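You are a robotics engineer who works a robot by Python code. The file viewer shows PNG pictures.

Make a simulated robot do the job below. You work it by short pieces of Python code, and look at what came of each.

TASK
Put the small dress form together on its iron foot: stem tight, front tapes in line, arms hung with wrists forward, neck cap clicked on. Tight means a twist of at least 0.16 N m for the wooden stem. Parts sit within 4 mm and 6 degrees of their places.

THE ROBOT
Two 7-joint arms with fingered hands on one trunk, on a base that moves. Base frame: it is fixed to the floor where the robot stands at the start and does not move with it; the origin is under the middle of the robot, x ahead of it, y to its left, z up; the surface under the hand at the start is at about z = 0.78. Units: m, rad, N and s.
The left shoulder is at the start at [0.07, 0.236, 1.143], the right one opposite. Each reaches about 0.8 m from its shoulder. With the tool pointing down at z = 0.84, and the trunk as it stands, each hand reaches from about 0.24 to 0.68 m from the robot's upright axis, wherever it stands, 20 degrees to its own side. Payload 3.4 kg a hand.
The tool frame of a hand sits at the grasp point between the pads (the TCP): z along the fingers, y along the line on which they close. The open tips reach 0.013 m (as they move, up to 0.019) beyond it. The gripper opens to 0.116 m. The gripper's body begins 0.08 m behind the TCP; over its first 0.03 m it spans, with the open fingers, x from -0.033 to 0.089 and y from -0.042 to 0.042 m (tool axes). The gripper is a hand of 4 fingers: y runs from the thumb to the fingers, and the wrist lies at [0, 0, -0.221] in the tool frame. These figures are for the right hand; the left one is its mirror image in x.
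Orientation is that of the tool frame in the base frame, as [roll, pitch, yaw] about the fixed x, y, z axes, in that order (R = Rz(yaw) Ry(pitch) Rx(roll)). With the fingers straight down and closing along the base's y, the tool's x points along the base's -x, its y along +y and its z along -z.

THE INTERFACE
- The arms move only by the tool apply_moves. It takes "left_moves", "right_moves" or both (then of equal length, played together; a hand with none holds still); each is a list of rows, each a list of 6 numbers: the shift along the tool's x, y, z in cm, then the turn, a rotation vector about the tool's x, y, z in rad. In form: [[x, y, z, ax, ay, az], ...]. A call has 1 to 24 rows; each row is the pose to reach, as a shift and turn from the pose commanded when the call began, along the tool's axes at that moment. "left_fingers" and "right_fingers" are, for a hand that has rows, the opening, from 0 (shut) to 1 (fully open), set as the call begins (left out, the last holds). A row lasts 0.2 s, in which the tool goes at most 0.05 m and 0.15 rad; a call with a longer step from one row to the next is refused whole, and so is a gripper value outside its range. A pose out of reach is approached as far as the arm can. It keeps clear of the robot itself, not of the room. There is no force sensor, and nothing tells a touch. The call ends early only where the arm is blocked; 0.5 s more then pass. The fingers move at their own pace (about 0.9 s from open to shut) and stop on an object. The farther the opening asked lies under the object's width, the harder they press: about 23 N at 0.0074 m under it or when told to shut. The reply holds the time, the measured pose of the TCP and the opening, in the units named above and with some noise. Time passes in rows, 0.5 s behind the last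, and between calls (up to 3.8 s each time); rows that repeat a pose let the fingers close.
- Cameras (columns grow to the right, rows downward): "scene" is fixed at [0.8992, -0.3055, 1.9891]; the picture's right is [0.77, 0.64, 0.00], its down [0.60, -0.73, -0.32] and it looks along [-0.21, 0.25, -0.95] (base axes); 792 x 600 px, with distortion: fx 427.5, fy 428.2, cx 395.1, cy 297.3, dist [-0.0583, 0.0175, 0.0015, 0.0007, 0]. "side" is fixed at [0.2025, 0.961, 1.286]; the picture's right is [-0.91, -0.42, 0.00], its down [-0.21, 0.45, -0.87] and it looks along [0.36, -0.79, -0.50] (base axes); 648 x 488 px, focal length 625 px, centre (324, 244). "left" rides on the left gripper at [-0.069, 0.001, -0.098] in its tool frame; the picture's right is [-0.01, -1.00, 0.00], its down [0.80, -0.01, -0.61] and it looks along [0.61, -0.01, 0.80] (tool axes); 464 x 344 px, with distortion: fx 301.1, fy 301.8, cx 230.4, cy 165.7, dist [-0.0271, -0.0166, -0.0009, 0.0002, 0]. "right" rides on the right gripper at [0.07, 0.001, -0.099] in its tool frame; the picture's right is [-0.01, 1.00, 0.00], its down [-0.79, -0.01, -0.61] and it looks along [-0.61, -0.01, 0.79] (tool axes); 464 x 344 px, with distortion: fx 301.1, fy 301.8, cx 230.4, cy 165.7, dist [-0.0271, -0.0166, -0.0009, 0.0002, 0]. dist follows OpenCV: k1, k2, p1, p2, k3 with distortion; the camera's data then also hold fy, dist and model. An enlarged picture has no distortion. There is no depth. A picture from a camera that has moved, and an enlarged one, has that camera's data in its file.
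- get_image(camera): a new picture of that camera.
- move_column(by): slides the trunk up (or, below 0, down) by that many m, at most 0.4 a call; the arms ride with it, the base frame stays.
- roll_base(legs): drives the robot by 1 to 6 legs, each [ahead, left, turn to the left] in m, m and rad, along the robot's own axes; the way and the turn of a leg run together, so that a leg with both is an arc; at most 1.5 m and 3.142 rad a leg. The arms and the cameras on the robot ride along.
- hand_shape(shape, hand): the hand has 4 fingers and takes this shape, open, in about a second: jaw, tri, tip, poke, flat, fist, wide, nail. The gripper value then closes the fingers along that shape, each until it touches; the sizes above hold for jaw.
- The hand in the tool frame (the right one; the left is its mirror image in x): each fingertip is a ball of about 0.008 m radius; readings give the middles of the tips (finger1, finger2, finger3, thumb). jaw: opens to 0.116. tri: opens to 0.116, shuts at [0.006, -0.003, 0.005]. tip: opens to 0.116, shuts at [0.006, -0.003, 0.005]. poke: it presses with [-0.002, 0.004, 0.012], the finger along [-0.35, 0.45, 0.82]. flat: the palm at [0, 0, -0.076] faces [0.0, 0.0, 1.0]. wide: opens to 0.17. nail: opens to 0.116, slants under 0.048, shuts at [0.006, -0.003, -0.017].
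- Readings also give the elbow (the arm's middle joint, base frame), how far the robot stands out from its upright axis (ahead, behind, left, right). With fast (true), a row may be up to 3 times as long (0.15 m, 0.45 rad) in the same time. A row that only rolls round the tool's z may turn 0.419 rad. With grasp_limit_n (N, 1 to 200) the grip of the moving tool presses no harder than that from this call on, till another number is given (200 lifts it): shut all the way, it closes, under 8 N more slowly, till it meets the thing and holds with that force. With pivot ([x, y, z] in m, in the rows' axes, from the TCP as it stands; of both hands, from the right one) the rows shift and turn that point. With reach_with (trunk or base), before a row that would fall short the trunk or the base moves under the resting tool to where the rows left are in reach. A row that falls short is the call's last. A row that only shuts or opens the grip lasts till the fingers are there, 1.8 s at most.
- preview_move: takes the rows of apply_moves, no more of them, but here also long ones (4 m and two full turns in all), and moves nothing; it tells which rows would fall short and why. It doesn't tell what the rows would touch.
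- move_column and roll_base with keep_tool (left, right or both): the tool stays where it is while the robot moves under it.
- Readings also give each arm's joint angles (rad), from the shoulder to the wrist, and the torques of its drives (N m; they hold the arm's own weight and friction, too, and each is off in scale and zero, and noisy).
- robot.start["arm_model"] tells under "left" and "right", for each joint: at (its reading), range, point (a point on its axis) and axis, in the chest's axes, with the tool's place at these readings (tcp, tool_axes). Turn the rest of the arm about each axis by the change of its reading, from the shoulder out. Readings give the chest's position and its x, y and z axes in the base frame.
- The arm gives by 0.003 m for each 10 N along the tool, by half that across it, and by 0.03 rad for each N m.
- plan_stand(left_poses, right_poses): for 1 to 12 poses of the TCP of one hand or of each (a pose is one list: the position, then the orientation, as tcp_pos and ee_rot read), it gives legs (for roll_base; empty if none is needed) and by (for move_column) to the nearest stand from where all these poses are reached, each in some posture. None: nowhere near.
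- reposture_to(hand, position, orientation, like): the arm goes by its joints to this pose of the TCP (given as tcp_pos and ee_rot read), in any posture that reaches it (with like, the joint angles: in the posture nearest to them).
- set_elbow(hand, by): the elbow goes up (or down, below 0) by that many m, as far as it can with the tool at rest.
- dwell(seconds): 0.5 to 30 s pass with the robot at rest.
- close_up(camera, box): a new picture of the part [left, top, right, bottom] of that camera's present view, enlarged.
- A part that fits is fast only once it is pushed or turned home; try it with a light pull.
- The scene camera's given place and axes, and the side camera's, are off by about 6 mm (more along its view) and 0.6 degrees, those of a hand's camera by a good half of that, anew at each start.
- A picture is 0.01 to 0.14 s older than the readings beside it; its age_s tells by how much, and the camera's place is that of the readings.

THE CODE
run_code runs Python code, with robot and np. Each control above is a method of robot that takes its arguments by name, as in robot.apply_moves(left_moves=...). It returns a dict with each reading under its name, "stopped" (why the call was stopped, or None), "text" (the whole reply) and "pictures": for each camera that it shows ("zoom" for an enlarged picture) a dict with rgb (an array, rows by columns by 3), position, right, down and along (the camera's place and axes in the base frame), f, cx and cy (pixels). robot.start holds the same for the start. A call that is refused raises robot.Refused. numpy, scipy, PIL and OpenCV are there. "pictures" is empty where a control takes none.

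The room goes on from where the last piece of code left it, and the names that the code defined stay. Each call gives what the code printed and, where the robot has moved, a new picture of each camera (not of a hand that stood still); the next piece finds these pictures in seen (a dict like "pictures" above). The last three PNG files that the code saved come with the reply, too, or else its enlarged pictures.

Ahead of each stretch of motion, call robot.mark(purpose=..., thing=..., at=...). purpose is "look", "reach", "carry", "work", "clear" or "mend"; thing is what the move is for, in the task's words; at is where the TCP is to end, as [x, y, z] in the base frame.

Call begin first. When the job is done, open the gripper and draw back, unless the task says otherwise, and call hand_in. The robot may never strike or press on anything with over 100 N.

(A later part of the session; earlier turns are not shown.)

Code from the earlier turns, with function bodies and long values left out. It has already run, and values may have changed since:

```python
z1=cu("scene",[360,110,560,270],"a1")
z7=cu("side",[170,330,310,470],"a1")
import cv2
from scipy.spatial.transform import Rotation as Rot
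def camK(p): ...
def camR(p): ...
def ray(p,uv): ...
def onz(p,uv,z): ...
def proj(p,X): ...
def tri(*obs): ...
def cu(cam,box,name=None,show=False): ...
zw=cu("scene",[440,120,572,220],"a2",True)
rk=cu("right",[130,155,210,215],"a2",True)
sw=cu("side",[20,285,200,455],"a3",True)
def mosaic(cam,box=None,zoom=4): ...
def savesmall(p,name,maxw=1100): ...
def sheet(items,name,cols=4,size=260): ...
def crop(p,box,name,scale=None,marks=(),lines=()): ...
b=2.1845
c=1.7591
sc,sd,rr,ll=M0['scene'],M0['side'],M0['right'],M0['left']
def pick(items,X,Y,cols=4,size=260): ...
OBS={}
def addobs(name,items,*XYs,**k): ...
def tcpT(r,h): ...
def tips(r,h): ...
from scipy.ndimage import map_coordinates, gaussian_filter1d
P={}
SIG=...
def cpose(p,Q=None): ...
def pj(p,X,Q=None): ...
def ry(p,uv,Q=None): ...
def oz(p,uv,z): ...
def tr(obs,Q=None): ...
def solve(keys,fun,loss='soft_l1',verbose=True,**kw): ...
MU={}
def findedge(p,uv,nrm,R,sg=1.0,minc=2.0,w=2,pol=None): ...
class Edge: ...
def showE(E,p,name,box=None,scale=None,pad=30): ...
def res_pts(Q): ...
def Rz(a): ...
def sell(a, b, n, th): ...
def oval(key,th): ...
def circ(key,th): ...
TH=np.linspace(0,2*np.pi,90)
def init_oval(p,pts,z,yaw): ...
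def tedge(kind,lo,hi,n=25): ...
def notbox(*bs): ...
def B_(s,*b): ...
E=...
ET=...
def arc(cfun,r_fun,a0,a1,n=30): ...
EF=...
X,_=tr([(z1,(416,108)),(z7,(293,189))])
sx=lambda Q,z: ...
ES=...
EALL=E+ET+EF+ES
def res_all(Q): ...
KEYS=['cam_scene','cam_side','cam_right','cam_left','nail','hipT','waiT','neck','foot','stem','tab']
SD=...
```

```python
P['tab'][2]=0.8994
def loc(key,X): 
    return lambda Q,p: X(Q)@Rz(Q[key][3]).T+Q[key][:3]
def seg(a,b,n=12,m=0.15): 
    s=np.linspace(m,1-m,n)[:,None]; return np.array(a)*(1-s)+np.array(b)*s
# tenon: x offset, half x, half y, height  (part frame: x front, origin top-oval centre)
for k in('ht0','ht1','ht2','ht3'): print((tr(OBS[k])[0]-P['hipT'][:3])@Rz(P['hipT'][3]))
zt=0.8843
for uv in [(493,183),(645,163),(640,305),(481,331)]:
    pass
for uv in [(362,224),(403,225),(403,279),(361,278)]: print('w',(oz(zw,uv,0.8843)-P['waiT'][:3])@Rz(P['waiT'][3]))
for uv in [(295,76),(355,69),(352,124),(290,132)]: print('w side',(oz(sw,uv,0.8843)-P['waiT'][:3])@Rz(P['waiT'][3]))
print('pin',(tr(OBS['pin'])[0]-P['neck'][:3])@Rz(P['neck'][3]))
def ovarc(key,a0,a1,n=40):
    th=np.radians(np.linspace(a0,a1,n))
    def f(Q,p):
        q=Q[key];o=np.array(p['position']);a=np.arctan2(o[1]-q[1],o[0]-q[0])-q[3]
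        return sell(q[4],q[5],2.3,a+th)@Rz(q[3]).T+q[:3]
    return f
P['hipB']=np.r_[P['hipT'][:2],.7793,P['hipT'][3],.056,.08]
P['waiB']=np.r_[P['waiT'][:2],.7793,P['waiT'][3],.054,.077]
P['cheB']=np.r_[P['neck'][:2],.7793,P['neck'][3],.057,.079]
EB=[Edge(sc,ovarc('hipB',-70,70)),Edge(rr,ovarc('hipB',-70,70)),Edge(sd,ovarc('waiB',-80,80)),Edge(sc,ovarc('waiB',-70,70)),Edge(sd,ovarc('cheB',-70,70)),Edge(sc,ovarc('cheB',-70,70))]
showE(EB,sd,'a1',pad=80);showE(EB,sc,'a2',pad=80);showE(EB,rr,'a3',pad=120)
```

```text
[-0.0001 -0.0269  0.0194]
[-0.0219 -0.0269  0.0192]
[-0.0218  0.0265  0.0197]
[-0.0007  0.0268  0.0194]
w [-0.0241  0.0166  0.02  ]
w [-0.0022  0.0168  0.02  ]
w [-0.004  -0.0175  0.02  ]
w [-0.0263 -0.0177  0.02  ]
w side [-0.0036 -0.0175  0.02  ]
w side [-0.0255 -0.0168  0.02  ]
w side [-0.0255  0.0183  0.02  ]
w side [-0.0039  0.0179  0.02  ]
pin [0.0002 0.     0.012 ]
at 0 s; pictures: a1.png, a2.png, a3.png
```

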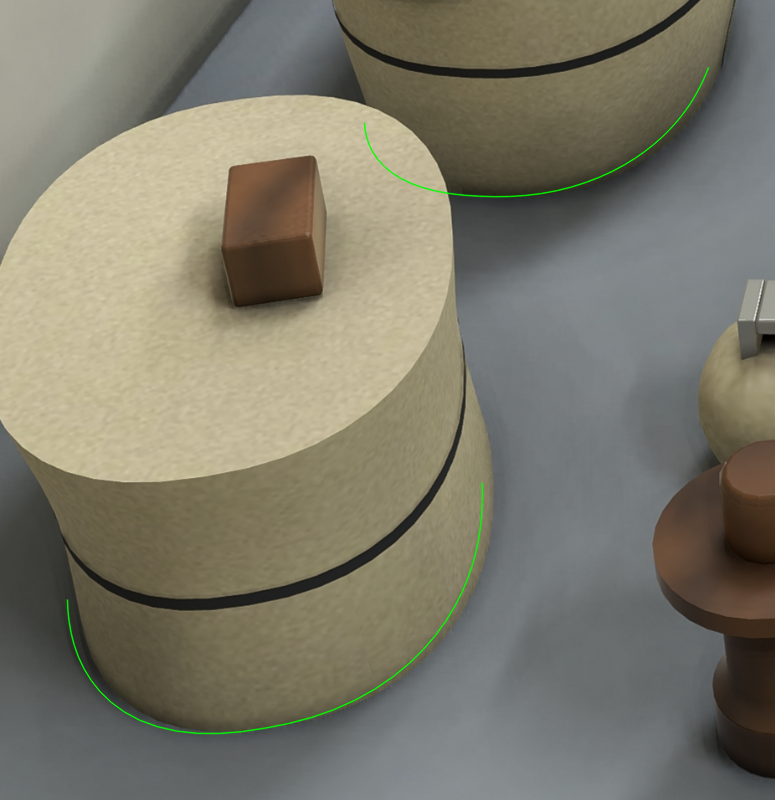

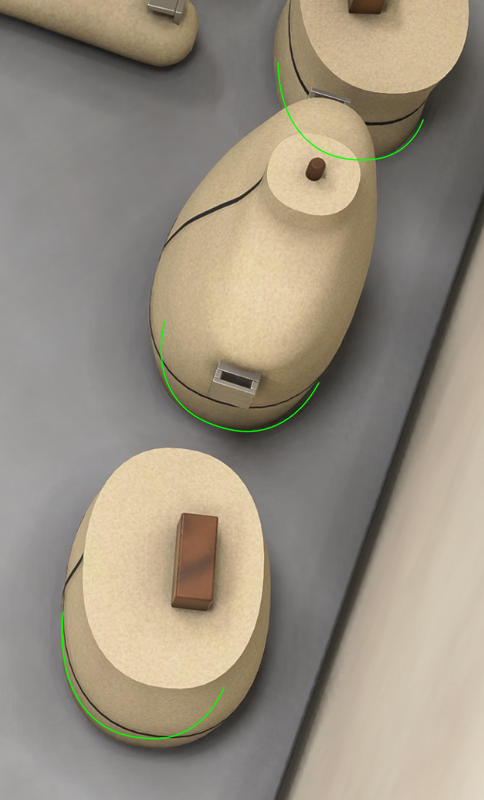

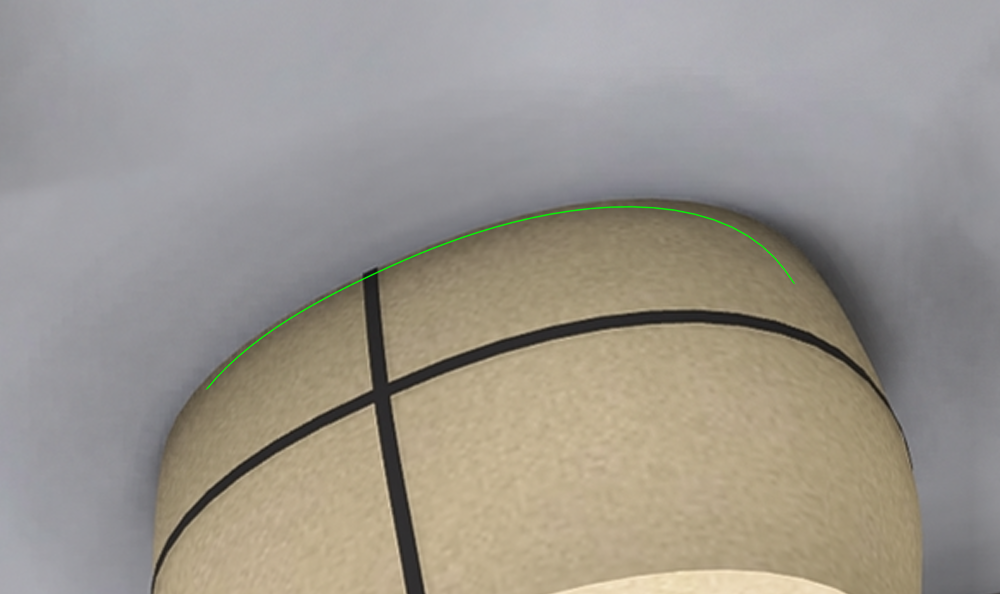

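```python
# sections given in the part's frame: [xoff, z, a, b]
def sec(part,key,a0,a1,n=40):
    th=np.radians(np.linspace(a0,a1,n))
    def f(Q,p):
        q=Q[part];s=Q[key];o=np.array(p['position']);a=np.arctan2(o[1]-q[1],o[0]-q[0])-q[3]
        return (sell(s[2],s[3],2.3,a+th)+[s[0],0,s[1]])@Rz(q[3]).T+q[:3]
    return f
def onfront(p,uv,part):
    o,v=ry(p,uv);R=Rz(P[part][3]);o=(o-P[part][:3])@R;v=v@R;return o-v*o[1]/v[1]
for uv in [(617*c,461*c),(620*c,501*c),(633*c,580*c)]: print('hip tape',onfront(rr,uv,'hipT'))
for uv in [(351*b,212*b),(352*b,240*b),(375*b,292*b),(410*b,340*b),(435*b,385*b),(447*b,425*b),(437*b,497*b)]: print('chest tape',onfront(sd,uv,'neck'))
P['hipR']=np.array([-0.002,-0.064,0.063,0.090]);P['waiR']=np.array([-0.002,-0.045,0.05,0.07]);P['cheR']=np.array([0.004,-0.138,0.066,0.088])
P['hipB']=np.array([-0.002,-0.1,0.058,0.083]);P['waiB']=np.array([-0.0035,-0.085,0.054,0.077]);P['cheB']=np.array([0.0,-0.195,0.057,0.079])
ER=[Edge(sc,sec('hipT','hipR',-70,70)),Edge(rr,sec('hipT','hipR',-75,75)),Edge(sd,sec('hipT','hipR',15,70)),
    Edge(sd,sec('waiT','waiR',-80,80)),Edge(sc,sec('waiT','waiR',-75,75)),
    Edge(sd,sec('neck','cheR',-75,75)),Edge(sc,sec('neck','cheR',-75,75))]
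showE(ER,sd,'a1',pad=80);showE(ER,sc,'a2',pad=80);showE(ER,rr,'a3',pad=120)
```

```text
hip tape [ 0.0555  0.     -0.1023]
hip tape [ 0.0587  0.     -0.0614]
hip tape [ 0.0542  0.     -0.0016]
chest tape [ 0.0285  0.     -0.0004]
chest tape [ 0.0271  0.     -0.0176]
chest tape [ 0.037  -0.     -0.0503]
chest tape [ 0.0549  0.     -0.0812]
chest tape [ 0.0674  0.     -0.1114]
chest tape [ 0.0726  0.     -0.1394]
chest tape [ 0.0619 -0.     -0.193 ]
at 0 s; pictures: a1.png, a2.png, a3.png
```

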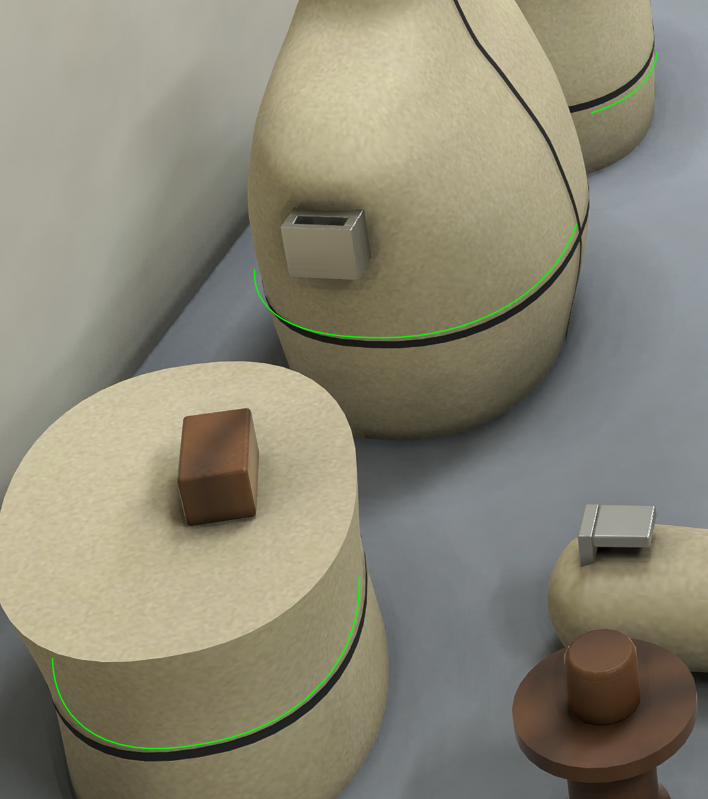

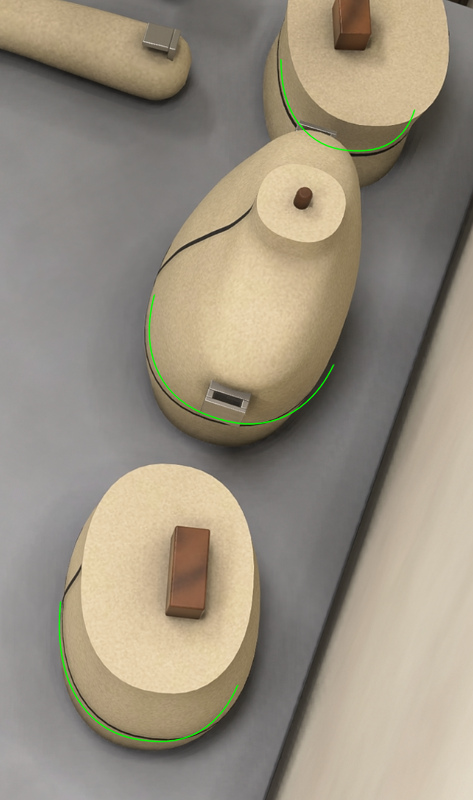

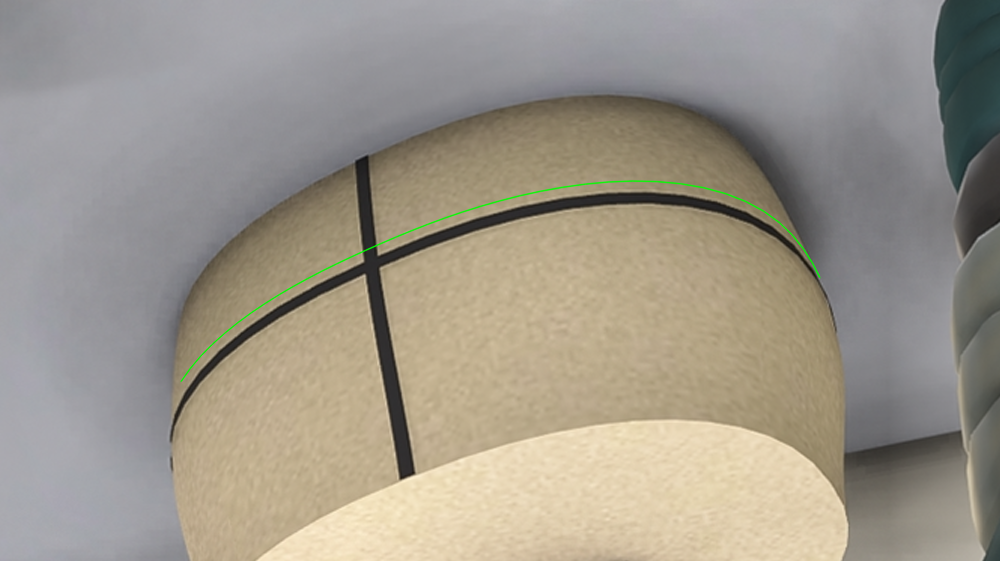

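```python
class Line(Edge):
    """centre of a dark tape"""
    def meas(s,R):
        p=s.p;uv=pj(p,s.fn(P,p)); t=np.gradient(uv,axis=0); t/=np.linalg.norm(t,axis=1,keepdims=True)+1e-12
        s.n=np.stack([t[:,1],-t[:,0]],1)
        if '_f' not in p: p['_f']=[p['rgb'][...,c].astype(np.float32) for c in range(3)]
        R=R+s.k.get('hw',8);ss=np.arange(-R,R+.01,.5);q=uv[:,None,:]+ss[None,:,None]*s.n[:,None,:]
        g=map_coordinates(p['_f'][0],[q[...,1],q[...,0]],order=1,mode='nearest')
        hi=np.percentile(g,75,axis=1,keepdims=True);lo=g.min(1,keepdims=True)
        w=np.clip(((hi+lo)/2-g)/((hi-lo)/2+1e-6),0,.6)
        off=(w*ss).sum(1)/(w.sum(1)+1e-9);sp=np.sqrt((w*(ss-off[:,None])**2).sum(1)/(w.sum(1)+1e-9))
        s.ok=(lo[:,0]<0.55*hi[:,0])&(sp<s.k.get('hw',8)*0.7)&(w[:,0]==0)&(w[:,-1]==0)
        if s.mask is not None: s.ok&=s.mask(uv)
        s.m=uv+off[:,None]*s.n
P['hipR']=np.array([-0.004,-0.061,0.063,0.090]);P['waiR']=np.array([-0.002,-0.047,0.051,0.072]);P['cheR']=np.array([0.007,-0.14,0.066,0.088])
ER=[Line(e.p,e.fn) for e in ER]
EB=[Edge(rr,sec('hipT','hipB',-60,60)),Edge(sd,sec('hipT','hipB',15,60)),Edge(sc,sec('hipT','hipB',-20,20)),Edge(sd,sec('waiT','waiB',-75,75)),Edge(sc,sec('waiT','waiB',-70,70),notbox(B_(3,615,262,655,300))),Edge(sd,sec('neck','cheB',-20,60)),Edge(sc,sec('neck','cheB',-30,30))]
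for k in('hipR','waiR','cheR'): MU[k]=P[k].copy();SIG[k]=[.01]*4
MU['hipB']=P['hipB'].copy();SIG['hipB']=[.01,.0002,.01,.01]
P['cheB'][0]=.004
for k in('waiB','cheB'): MU[k]=P[k].copy();SIG[k]=[.01,.0002,.0001,.0001]
for R in(12,6,4):
    for e in ER+EB:e.meas(R)
    SD=solve(['hipR','waiR','cheR','hipB','waiB','cheB'],lambda Q:[e.res(Q) for e in ER+EB])
for k in SD: print(k,P[k],SD[k])
print([ (int(e.ok.sum()),round(float(np.sqrt(np.mean((e.res(P)*e.sig)**2))),2)) for e in ER+EB])
showE(ER+EB,sd,'a1',pad=40);showE(ER+EB,sc,'a2',pad=40);showE(ER+EB,rr,'a3',pad=60)
```

```text
rms 1.67 n 447
rms 0.75 n 477
rms 0.49 n 479
hipR [-0.0049 -0.0601  0.0643  0.0894] [0.0009 0.0002 0.0009 0.0002]
waiR [-0.002  -0.0451  0.0524  0.0734] [0.0002 0.0006 0.0002 0.0007]
cheR [ 0.007  -0.1401  0.0654  0.0896] [0.0002 0.0003 0.0002 0.0004]
hipB [ 0.006  -0.1001  0.0511  0.082 ] [0.0008 0.0002 0.0009 0.0004]
waiB [-0.003  -0.0851  0.054   0.077 ] [0.0001 0.0001 0.0001 0.0001]
cheB [ 0.0044 -0.195   0.0569  0.079 ] [0.0002 0.0001 0.0002 0.0001]
[(16, 0.63), (38, 0.25), (40, 0.18), (32, 0.15), (23, 0.12), (35, 0.64), (12, 0.28), (39, 0.47), (40, 0.37), (37, 0.91), (40, 0.36), (23, 1.07), (40, 0.81), (40, 1.75)]
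at 0 s; pictures: a1.png, a2.png, a3.png
```

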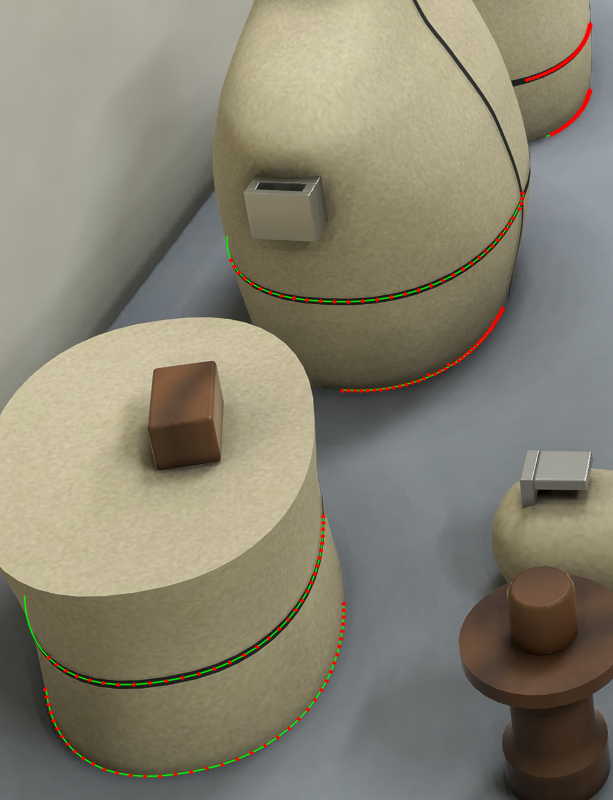

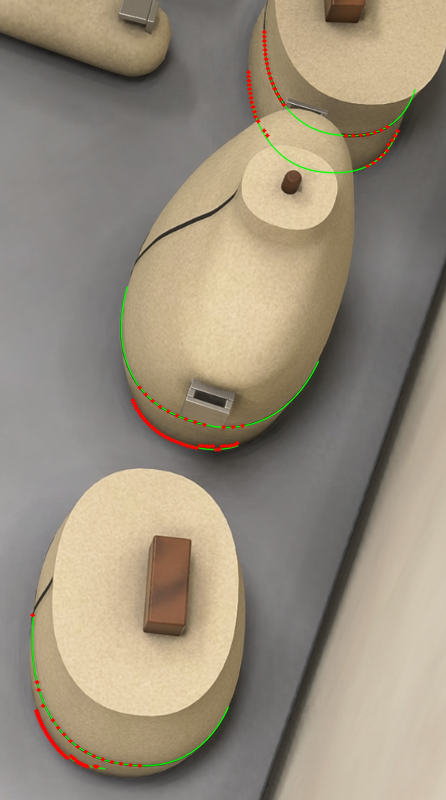

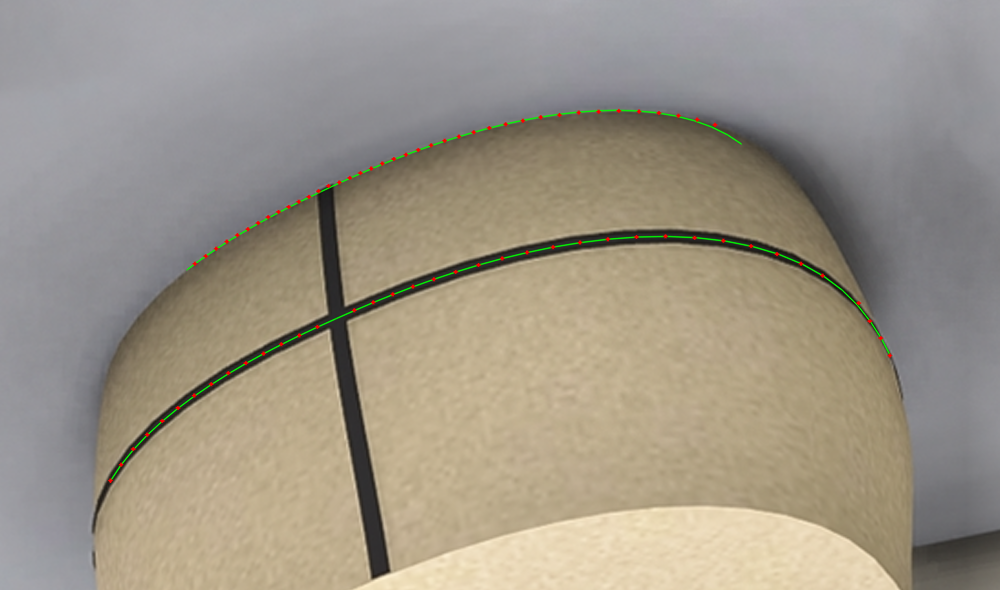

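```python
crop(sd,[500,870,680,1020],'a1',5)
crop(sd,[950,1320,1130,1470],'a2',5)
crop(sc,[1720,1115,1830,1205],'a3',8)
```

```text
at 0 s; pictures: a1.png, a2.png, a3.png
```

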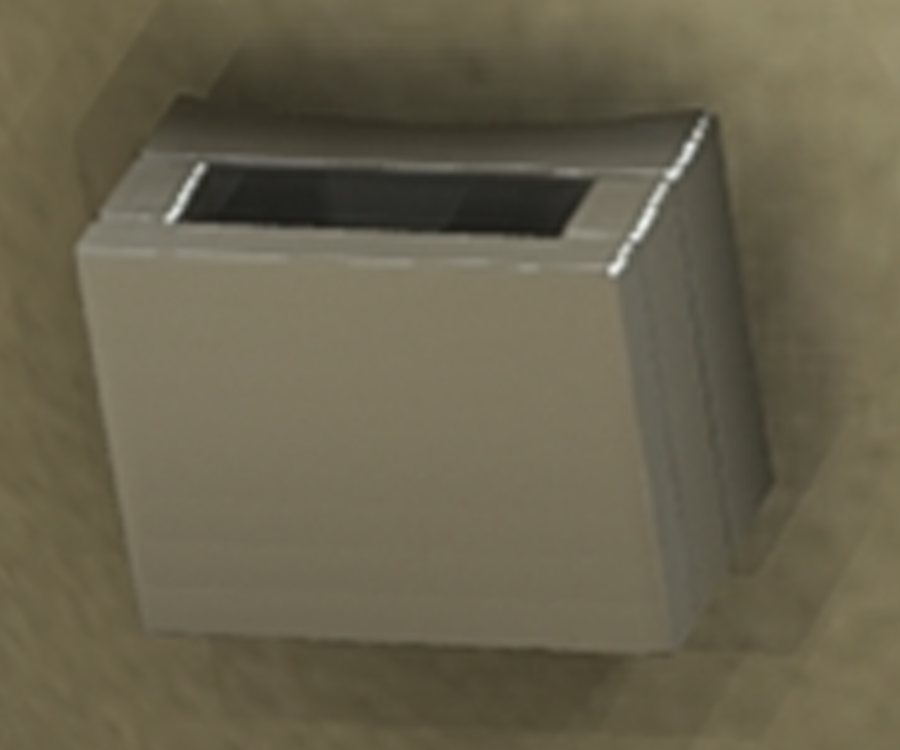

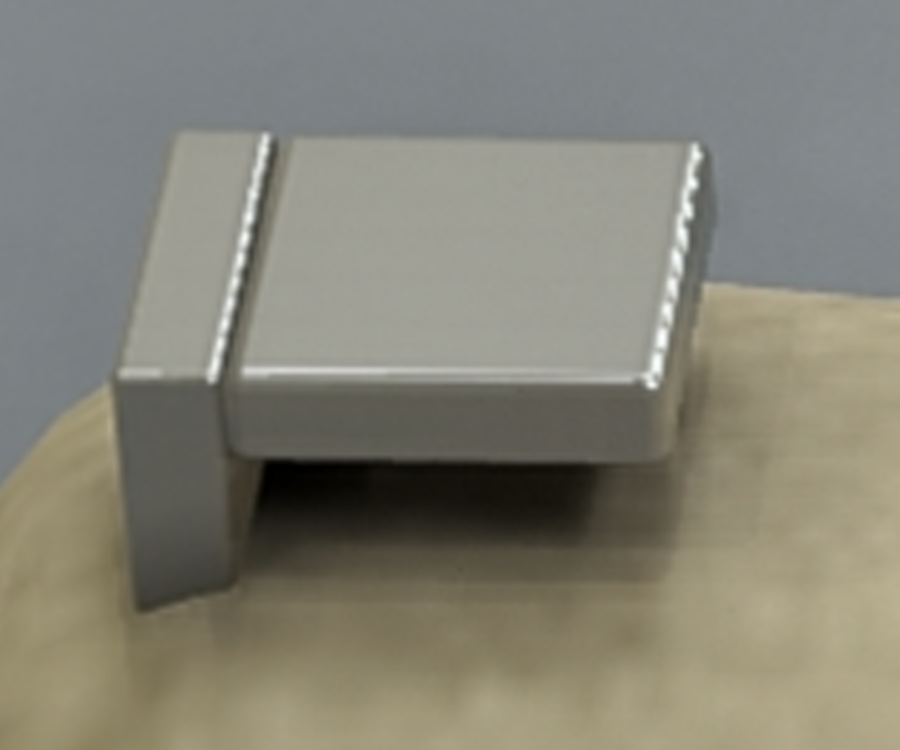

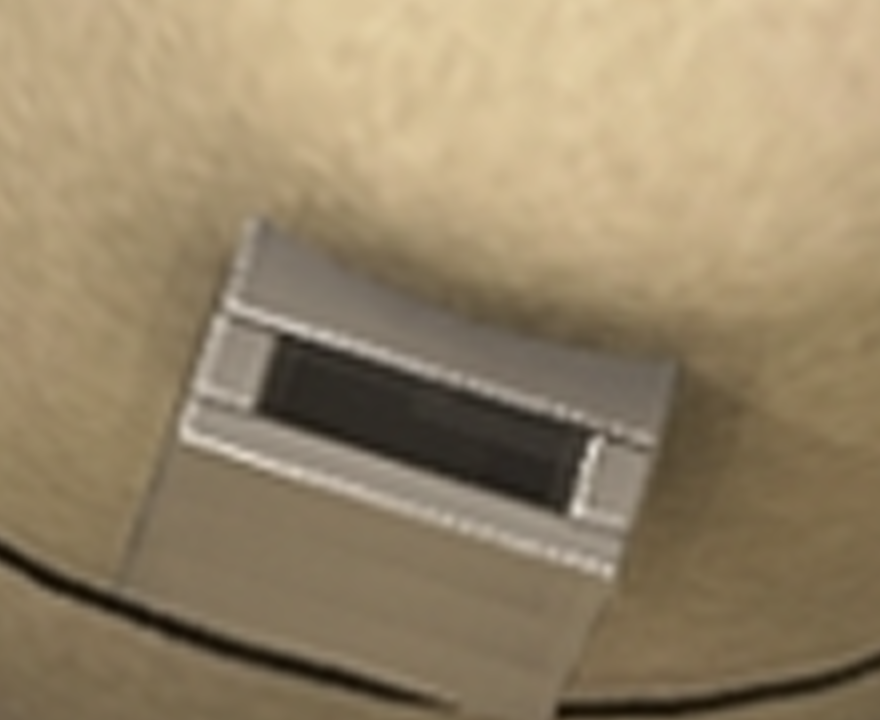

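```python
def toW(part,X,Q=None):
    q=(Q or P)[part]; return np.array(X)@Rz(q[3]).T+q[:3]
P['sock']=np.array([0.0,-0.095,0.104,0.095,0.101,0.0095,0.0135,-0.118]) # x0,ztop,y outer,slot in,slot out,slot half,outer half,zbot
def sockpt(Q,s,kind,sx):
    x0,zt,yo,yi,y2,hs,ho,zb=Q['sock']
    return {'ot':[x0+sx*ho,s*yo,zt],'ob':[x0+sx*ho,s*yo,zb],'si':[x0+sx*hs,s*yi,zt],'so':[x0+sx*hs,s*y2,zt]}[kind]
f1=lambda X,Y:(500+X/5,870+Y/5);f3=lambda X,Y:(1720+X/8,1115+Y/8)
SO=[(sd,-1,'ot',-1,f1(76,250)),(sd,-1,'ot',1,f1(617,273)),(sd,-1,'ob',-1,f1(143,629)),(sd,-1,'ob',1,f1(675,651)),
    (sd,-1,'si',-1,f1(208,160)),(sd,-1,'si',1,f1(599,173)),(sd,-1,'so',-1,f1(172,222)),(sd,-1,'so',1,f1(561,237)),
    (sc,1,'ot',1,f3(180,437)),(sc,1,'ot',-1,f3(613,576)),(sc,1,'ob',1,f3(120,585)),(sc,1,'si',1,f3(280,326)),(sc,1,'si',-1,f3(595,427)),(sc,1,'so',1,f3(252,413)),(sc,1,'so',-1,f3(570,514))]
def rs(Q): return [(pj(p,toW('neck',sockpt(Q,s,k,sx_),Q),Q)[0]-uv) for p,s,k,sx_,uv in SO]
SD=solve(['sock','neck'],lambda Q:rs(Q)+[e.res(Q) for e in E[5:7]]+[e.res(Q) for e in ER[5:]])
print(P['sock'],SD['sock'],P['neck'],SD['neck'][3]);print(np.round(np.array(rs(P)),1).tolist())
crop(sc,[1640,640,1730,715],'a1',9)
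crop(sc,[1250,1500,1350,1590],'a2',8)
crop(sd,[1335,450,1445,525],'a3',8)
```

```text
rms 0.22 n 215
[ 0.002  -0.0743  0.1109  0.102   0.1079  0.0097  0.0133 -0.0959] [0.0002 0.0003 0.0004 0.0004 0.0004 0.0001 0.0001 0.0003] [ 0.7061  0.3552  0.9746 -2.7909  0.027   0.027   2.2989] 0.0011760891798450132
[[0.1, -0.0], [-0.2, -0.3], [0.0, -0.1], [0.1, -0.1], [0.6, 0.0], [0.1, 0.5], [-0.4, -0.1], [0.1, 0.1], [-0.1, -0.3], [0.2, 0.0], [-0.4, 0.9], [0.2, -0.0], [0.3, 0.1], [0.1, -0.2], [-0.1, 0.0]]
at 0 s; pictures: a1.png, a2.png, a3.png
```

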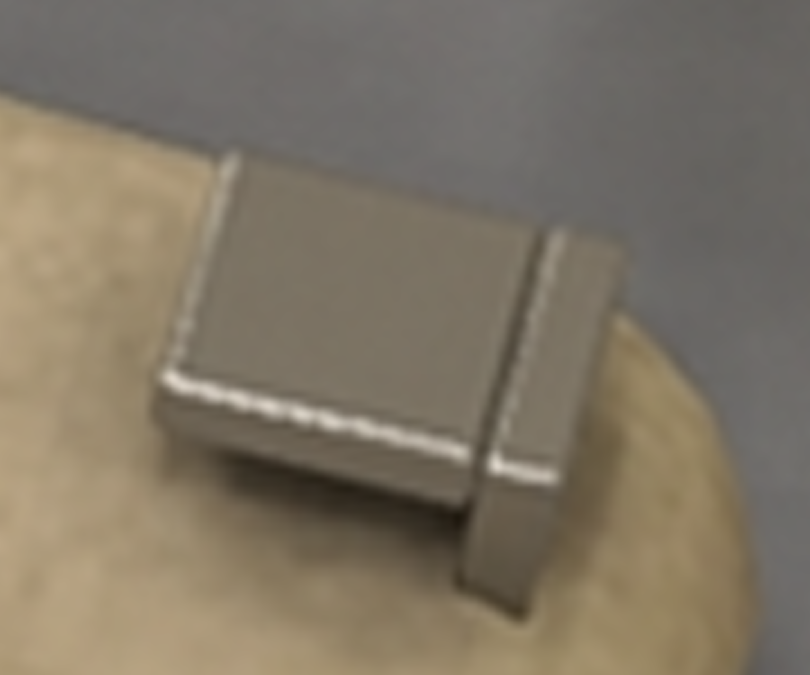

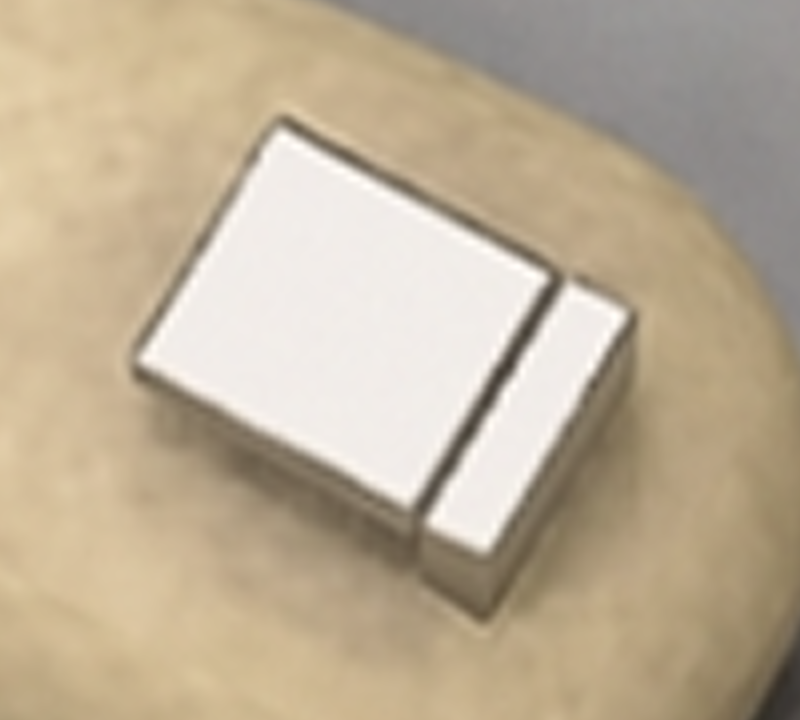

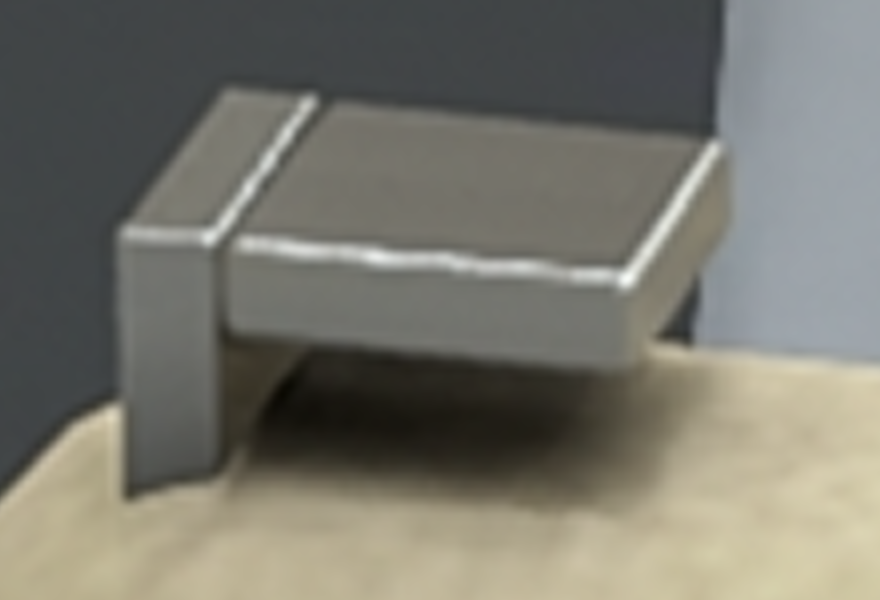

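```python
from scipy.interpolate import CubicSpline
def rv2R(v): return cv2.Rodrigues(np.array(v,float))[0]
def R2rv(R): return Rot.from_matrix(R).as_rotvec()
def poseT(q):
    T=np.eye(4);T[:3,:3]=rv2R(q[3:6]);T[:3,3]=q[:3];return T
def Tpose(T): return np.r_[T[:3,3],R2rv(T[:3,:3])]
def app(T,X): return np.array(X)@T[:3,:3].T+T[:3,3]
# arm frame: origin middle of the blade's root, x forward, z up, outer side = s*y (s=+1 form's left arm)
P['hook']=np.array([0.009,0.0025,0.020,0.0045]) # half width, half thickness, blade length, bridge height
def hookpt(Q,s,sx_,zk,face):
    hw,ht,L,hb=Q['hook']; return [sx_*hw,-s*ht*face,{'tip':-L,'root':0,'top':hb}[zk]]
g1=lambda X,Y:(1640+X/9,640+Y/9);g2=lambda X,Y:(1250+X/8,1500+Y/8);g3=lambda X,Y:(1335+X/8,450+Y/8);g4=lambda X,Y:(950+X/5,1320+Y/5)
HO={'armA':[(sc,-1,'tip',1,g1(232,149)),(sc,1,'tip',1,g1(160,378)),(sc,-1,'top',1,g1(631,246)),(sc,1,'top',1,g1(559,479)),(sc,1,'tip',-1,g1(150,430)),
            (sd,1,'top',1,g4(175,130)),(sd,-1,'top',1,g4(113,375)),(sd,1,'tip',1,g4(707,141)),(sd,-1,'tip',1,g4(657,384)),(sd,-1,'tip',-1,g4(668,466)),(sd,-1,'root',-1,g4(226,456))],
    'armB':[(sc,1,'tip',1,g2(280,113)),(sc,-1,'tip',1,g2(128,368)),(sc,1,'top',1,g2(638,314)),(sc,-1,'top',1,g2(486,560)),
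            (sd,-1,'top',1,g3(229,86)),(sd,1,'top',1,g3(117,232)),(sd,-1,'tip',1,g3(724,140)),(sd,1,'tip',1,g3(626,283)),(sd,1,'tip',-1,g3(630,371)),(sd,1,'root',-1,g3(222,336)),
            (rk,-1,'tip',1,(193,187)),(rk,1,'tip',1,(270,179)),(rk,-1,'top',1,(226,267)),(rk,1,'top',1,(299,257))]}
SA={'armA':1,'armB':-1}
U=Rz(P['tab'][0])[:,0];W_=Rz(P['tab'][0])[:,1];Z=np.array([0,0,1.])
P['armA']=np.r_[0.52,0.49,0.83,R2rv(np.stack([-W_,-Z,U],1))];P['armB']=np.r_[0.68,-0.02,0.83,R2rv(np.stack([W_,Z,U],1))]
def rh_(Q): return [(pj(p,app(poseT(Q[k]),hookpt(Q,SA[k],sx_,zk,fc)),Q)[0]-uv) for k in HO for p,sx_,zk,fc,uv in HO[k]]
SD=solve(['hook','armA','armB'],rh_);print(P['hook'],P['armA'],P['armB']);print(np.round(np.array(rh_(P)),1).tolist())
for k in SA: print(Rz(P['tab'][0]).T@rv2R(P[k][3:]))
def inarm(k,p,uv,d):
    T=poseT(P[k]);o,v=ry(p,uv);o=(o-T[:3,3])@T[:3,:3];v=v@T[:3,:3];return o+v*(SA[k]*d-o[1])/v[1]
for uv in [(575,240),(560,236),(520,223),(486,216),(445,219),(407,222)]: print('A',inarm('armA',sc,np.array(uv)*3,0.029))
for uv in [(448,528),(400,505),(358,483),(330,453),(305,422)]: print('B',inarm('armB',sc,np.array(uv)*3,0.029))
```

```text
rms 0.49 n 50
[0.0089 0.0023 0.0197 0.0049] [ 0.5278  0.4948  0.8334 -1.3632  0.9065 -0.9007] [ 0.6828 -0.0127  0.8337  1.1266  1.3247  1.3404]
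[[-0.2, -0.8], [-0.2, 0.6], [-0.0, -0.5], [0.1, 0.6], [-0.3, 0.0], [-0.2, -0.1], [-0.1, 0.0], [0.2, -0.3], [0.3, 0.3], [-0.8, -0.1], [0.3, 0.2], [0.3, -0.1], [0.3, -1.2], [0.2, -0.3], [0.4, -0.0], [-0.4, 0.3], [0.0, -0.5], [0.7, 0.4], [0.1, 0.2], [-0.3, 0.6], [-0.4, -0.7], [0.4, 1.8], [-0.9, -0.5], [-0.3, -0.7], [-0.3, -0.2]]
[[ 0.0911  0.0064  0.9958]
 [-0.9958  0.0096  0.091 ]
 [-0.009  -0.9999  0.0072]]
[[ 0.146  -0.0068  0.9893]
 [ 0.9893 -0.0062 -0.146 ]
 [ 0.0071  1.      0.0058]]
A [-0.0013  0.029   0.02  ]
A [-0.0018  0.029  -0.0054]
A [-0.0073  0.029  -0.0747]
A [-0.0045  0.029  -0.1322]
A [ 0.0206  0.029  -0.1956]
A [ 0.0441  0.029  -0.2541]
B [ 0.0012 -0.029   0.0176]
B [-0.004  -0.029  -0.0605]
B [-0.0061 -0.029  -0.1316]
B [ 0.0131 -0.029  -0.1928]
B [ 0.0364 -0.029  -0.2525]
at 0 s; pictures: none, as the robot has not moved
```

```python
ZK=np.array([-0.003,-0.035,-0.07,-0.105,-0.125,-0.145,-0.18,-0.215,-0.25])
P['armx']=np.array([0,-0.002,-0.005,-0.007,-0.006,-0.001,0.013,0.027,0.040]);P['armr']=np.array([.0235,.024,.023,.022,.021,.0205,.019,.017,.015]);P['army']=np.array([0.030,0.0])
def armaxis(Q,s,z):
    cx=CubicSpline(ZK[::-1],Q['armx'][::-1],bc_type='natural');cr=CubicSpline(ZK[::-1],Q['armr'][::-1],bc_type='natural')
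    C=np.stack([cx(z),s*(Q['army'][0]+Q['army'][1]*z),z],1);T=np.stack([cx(z,1),s*Q['army'][1]+0*z,1+0*z],1);T/=np.linalg.norm(T,axis=1,keepdims=True)
    return C,T,cr(z)
def armsil(k,side,z,Tf=None):
    def f(Q,p):
        T=poseT(Q[k]) if Tf is None else Tf(Q);C,t,r=armaxis(Q,SA[k],z);C=app(T,C);t=t@T[:3,:3].T
        v=C-cpose(p,Q)[1];vp=v-t*(v*t).sum(1,keepdims=True);d=np.linalg.norm(vp,axis=1,keepdims=True);vp/=d
        n=np.cross(t,vp);sn=r[:,None]/d
        return C+r[:,None]*(side*n*np.sqrt(1-sn**2)-vp*sn)
    return f
zz=np.linspace(-0.006,-0.245,50)
EA=[Edge(p,armsil(k,s_,zz),sg=0.8) for k,p in(('armA',sc),('armB',sc),('armA',sd),('armB',sd),('armB',rr),('armA',ll)) for s_ in(1,-1)]
for e in EA:
    if e.p is sd: e.mask=notbox(B_(b,400,700,535,760),B_(b,440,610,505,640),B_(b,615,205,657,235),B_(b,860,250,900,285))
    if e.p is sc: e.mask=notbox(B_(3,548,212,573,230))
for k in('armx','armr','army'): MU[k]=P[k].copy();SIG[k]=[.01]*len(P[k])
for R in(22,14,8,4):
    for e in EA:e.meas(R)
    SD=solve(['hook','armA','armB','armx','armr','army'],lambda Q:rh_(Q)+[e.res(Q) for e in EA])
for k in SD: print(k,P[k],SD[k])
print([ (int(e.ok.sum()),round(float(np.sqrt(np.mean((e.res(P)*e.sig)**2))),2)) for e in EA])
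showE(EA,sd,'a1',pad=80);showE(EA,sc,'a2',pad=60);showE(EA,rr,'a3',pad=60)
for k in SA: print(Rz(P['tab'][0]).T@rv2R(P[k][3:]))
```

```text
rms 3.52 n 514
rms 2.78 n 534
rms 1.4 n 525
rms 0.83 n 533
hook [0.0089 0.0023 0.0196 0.0049] [0.0001 0.0001 0.0002 0.0002]
armA [ 0.5278  0.4948  0.8338 -1.3676  0.886  -0.9207] [0.0002 0.0002 0.0002 0.0074 0.0073 0.007 ]
armB [ 0.683  -0.0128  0.8333  1.1308  1.3143  1.3623] [0.0002 0.0001 0.0002 0.0078 0.0078 0.0081]
armx [-0.0003 -0.0025 -0.0053 -0.008  -0.0086 -0.0056  0.0073  0.021   0.0375] [0.0003 0.0003 0.0004 0.0006 0.0007 0.0008 0.001  0.0012 0.0015]
armr [0.0262 0.0253 0.0242 0.0222 0.0211 0.0199 0.0183 0.0168 0.0136] [0.0002 0.0001 0.0001 0.0001 0.0001 0.0001 0.0001 0.0001 0.0002]
army [ 0.0309 -0.016 ] [0.0002 0.0077]
[(44, 0.5), (50, 0.43), (50, 0.64), (50, 0.65), (41, 1.68), (47, 0.68), (35, 2.78), (39, 1.0), (47, 0.64), (46, 1.67), (9, 3.03), (5, 1.99)]
[[ 0.0919  0.0185  0.9956]
 [-0.9957 -0.0122  0.0921]
 [ 0.0139 -0.9998  0.0173]]
[[ 0.1398 -0.0186  0.99  ]
 [ 0.9899 -0.022  -0.1402]
 [ 0.0244  0.9996  0.0153]]
at 0 s; pictures: a1.png, a2.png, a3.png
```

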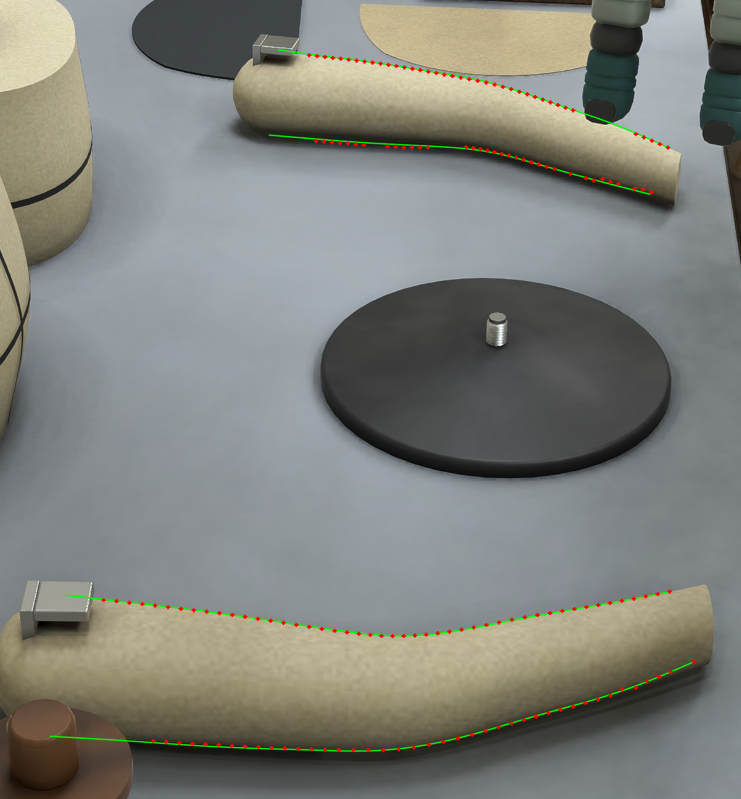

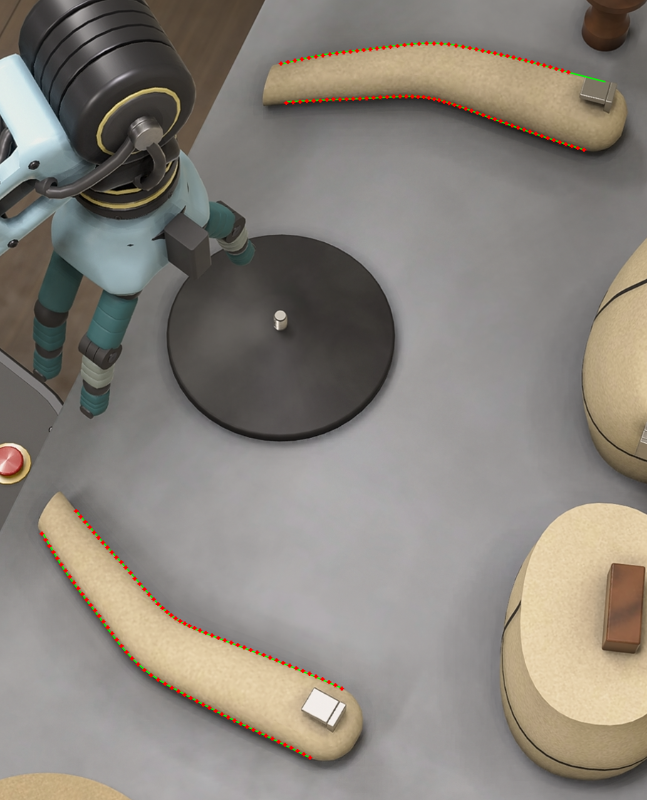

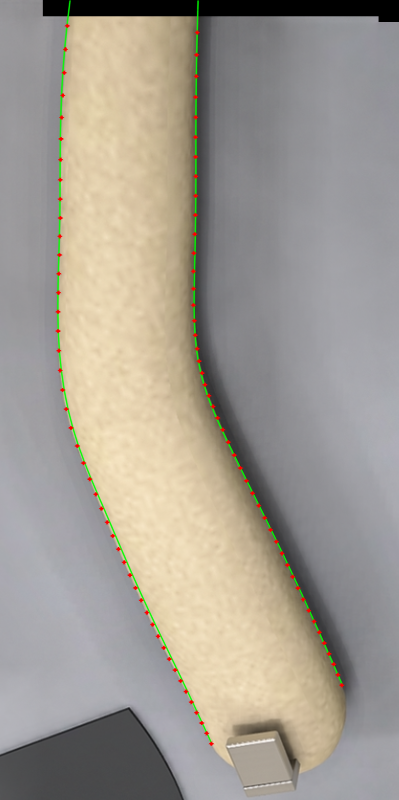

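```python
P['armk']=np.array([0.87,0.0]);MU['armk']=P['armk'].copy();SIG['armk']=[.2,.5]
def armsil(k,side,z,Tf=None):
    def f(Q,p):
        T=poseT(Q[k]) if Tf is None else Tf(Q);C,t,r=armaxis(Q,SA[k],z)
        o=(cpose(p,Q)[1]-T[:3,3])@T[:3,:3]
        e2=np.array([0,1.,0])+0*t;e1=np.cross(e2,t);r2=r*(Q['armk'][0]+Q['armk'][1]*z)
        X=C
        for it in range(3):
            m=side*np.cross(t,X-o);m1=(m*e1).sum(1);m2=(m*e2).sum(1);d=np.sqrt((r*m1)**2+(r2*m2)**2)
            X=C+(r*r*m1/d)[:,None]*e1+(r2*r2*m2/d)[:,None]*e2
        return app(T,X)
    return f
EA=[Edge(p,armsil(k,s_,zz),sg=0.8) for k,p in(('armA',sc),('armB',sc),('armA',sd),('armB',sd),('armB',rr),('armA',ll)) for s_ in(1,-1)]
for e in EA:
    if e.p is sd: e.mask=notbox(B_(b,400,700,535,760),B_(b,440,610,505,640),B_(b,615,205,657,235),B_(b,860,250,900,285))
    if e.p is sc: e.mask=notbox(B_(3,548,212,573,230))
for R in(8,6,4):
    for e in EA:e.meas(R)
    SD=solve(['hook','armA','armB','armx','armr','army','armk'],lambda Q:rh_(Q)+[e.res(Q) for e in EA])
for k in SD: print(k,P[k],SD[k])
print([ (int(e.ok.sum()),round(float(np.sqrt(np.mean((e.res(P)*e.sig)**2))),2)) for e in EA])
for k in SA: print(Rz(P['tab'][0]).T@rv2R(P[k][3:]))
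crop(sc,[470,2600,660,2800],'a1',4);crop(sd,[1650,50,1830,200],'a2',5)
```

```text
rms 1.11 n 551
rms 1.05 n 555
rms 0.97 n 552
hook [0.0088 0.0022 0.0196 0.0048] [0.0001 0.0001 0.0002 0.0003]
armA [ 0.5279  0.4946  0.8335 -1.3721  0.8694 -0.9444] [0.0002 0.0002 0.0002 0.0072 0.0076 0.0072]
armB [ 0.6829 -0.0126  0.8338  1.1375  1.3044  1.3751] [0.0002 0.0001 0.0002 0.0074 0.0083 0.0084]
armx [-0.0005 -0.003  -0.0061 -0.0085 -0.009  -0.0061  0.0068  0.0206  0.0367] [0.0003 0.0003 0.0004 0.0006 0.0007 0.0008 0.001  0.0013 0.0015]
armr [0.0264 0.026  0.025  0.0229 0.0218 0.0203 0.0185 0.017  0.0145] [0.0002 0.0001 0.0001 0.0001 0.0001 0.0001 0.0001 0.0001 0.0002]
army [ 0.0295 -0.0152] [0.0002 0.0079]
armk [ 0.863  -0.3853] [0.0098 0.0797]
[(44, 0.44), (50, 0.77), (50, 1.38), (50, 0.64), (41, 1.97), (47, 1.76), (49, 2.66), (39, 1.47), (47, 0.66), (46, 1.18), (10, 2.71), (7, 1.88)]
[[ 0.0877  0.0292  0.9957]
 [-0.9954 -0.035   0.0887]
 [ 0.0374 -0.999   0.026 ]]
[[ 0.1393 -0.0262  0.9899]
 [ 0.9895 -0.0344 -0.1402]
 [ 0.0378  0.9991  0.0211]]
at 0 s; pictures: a1.png, a2.png
```

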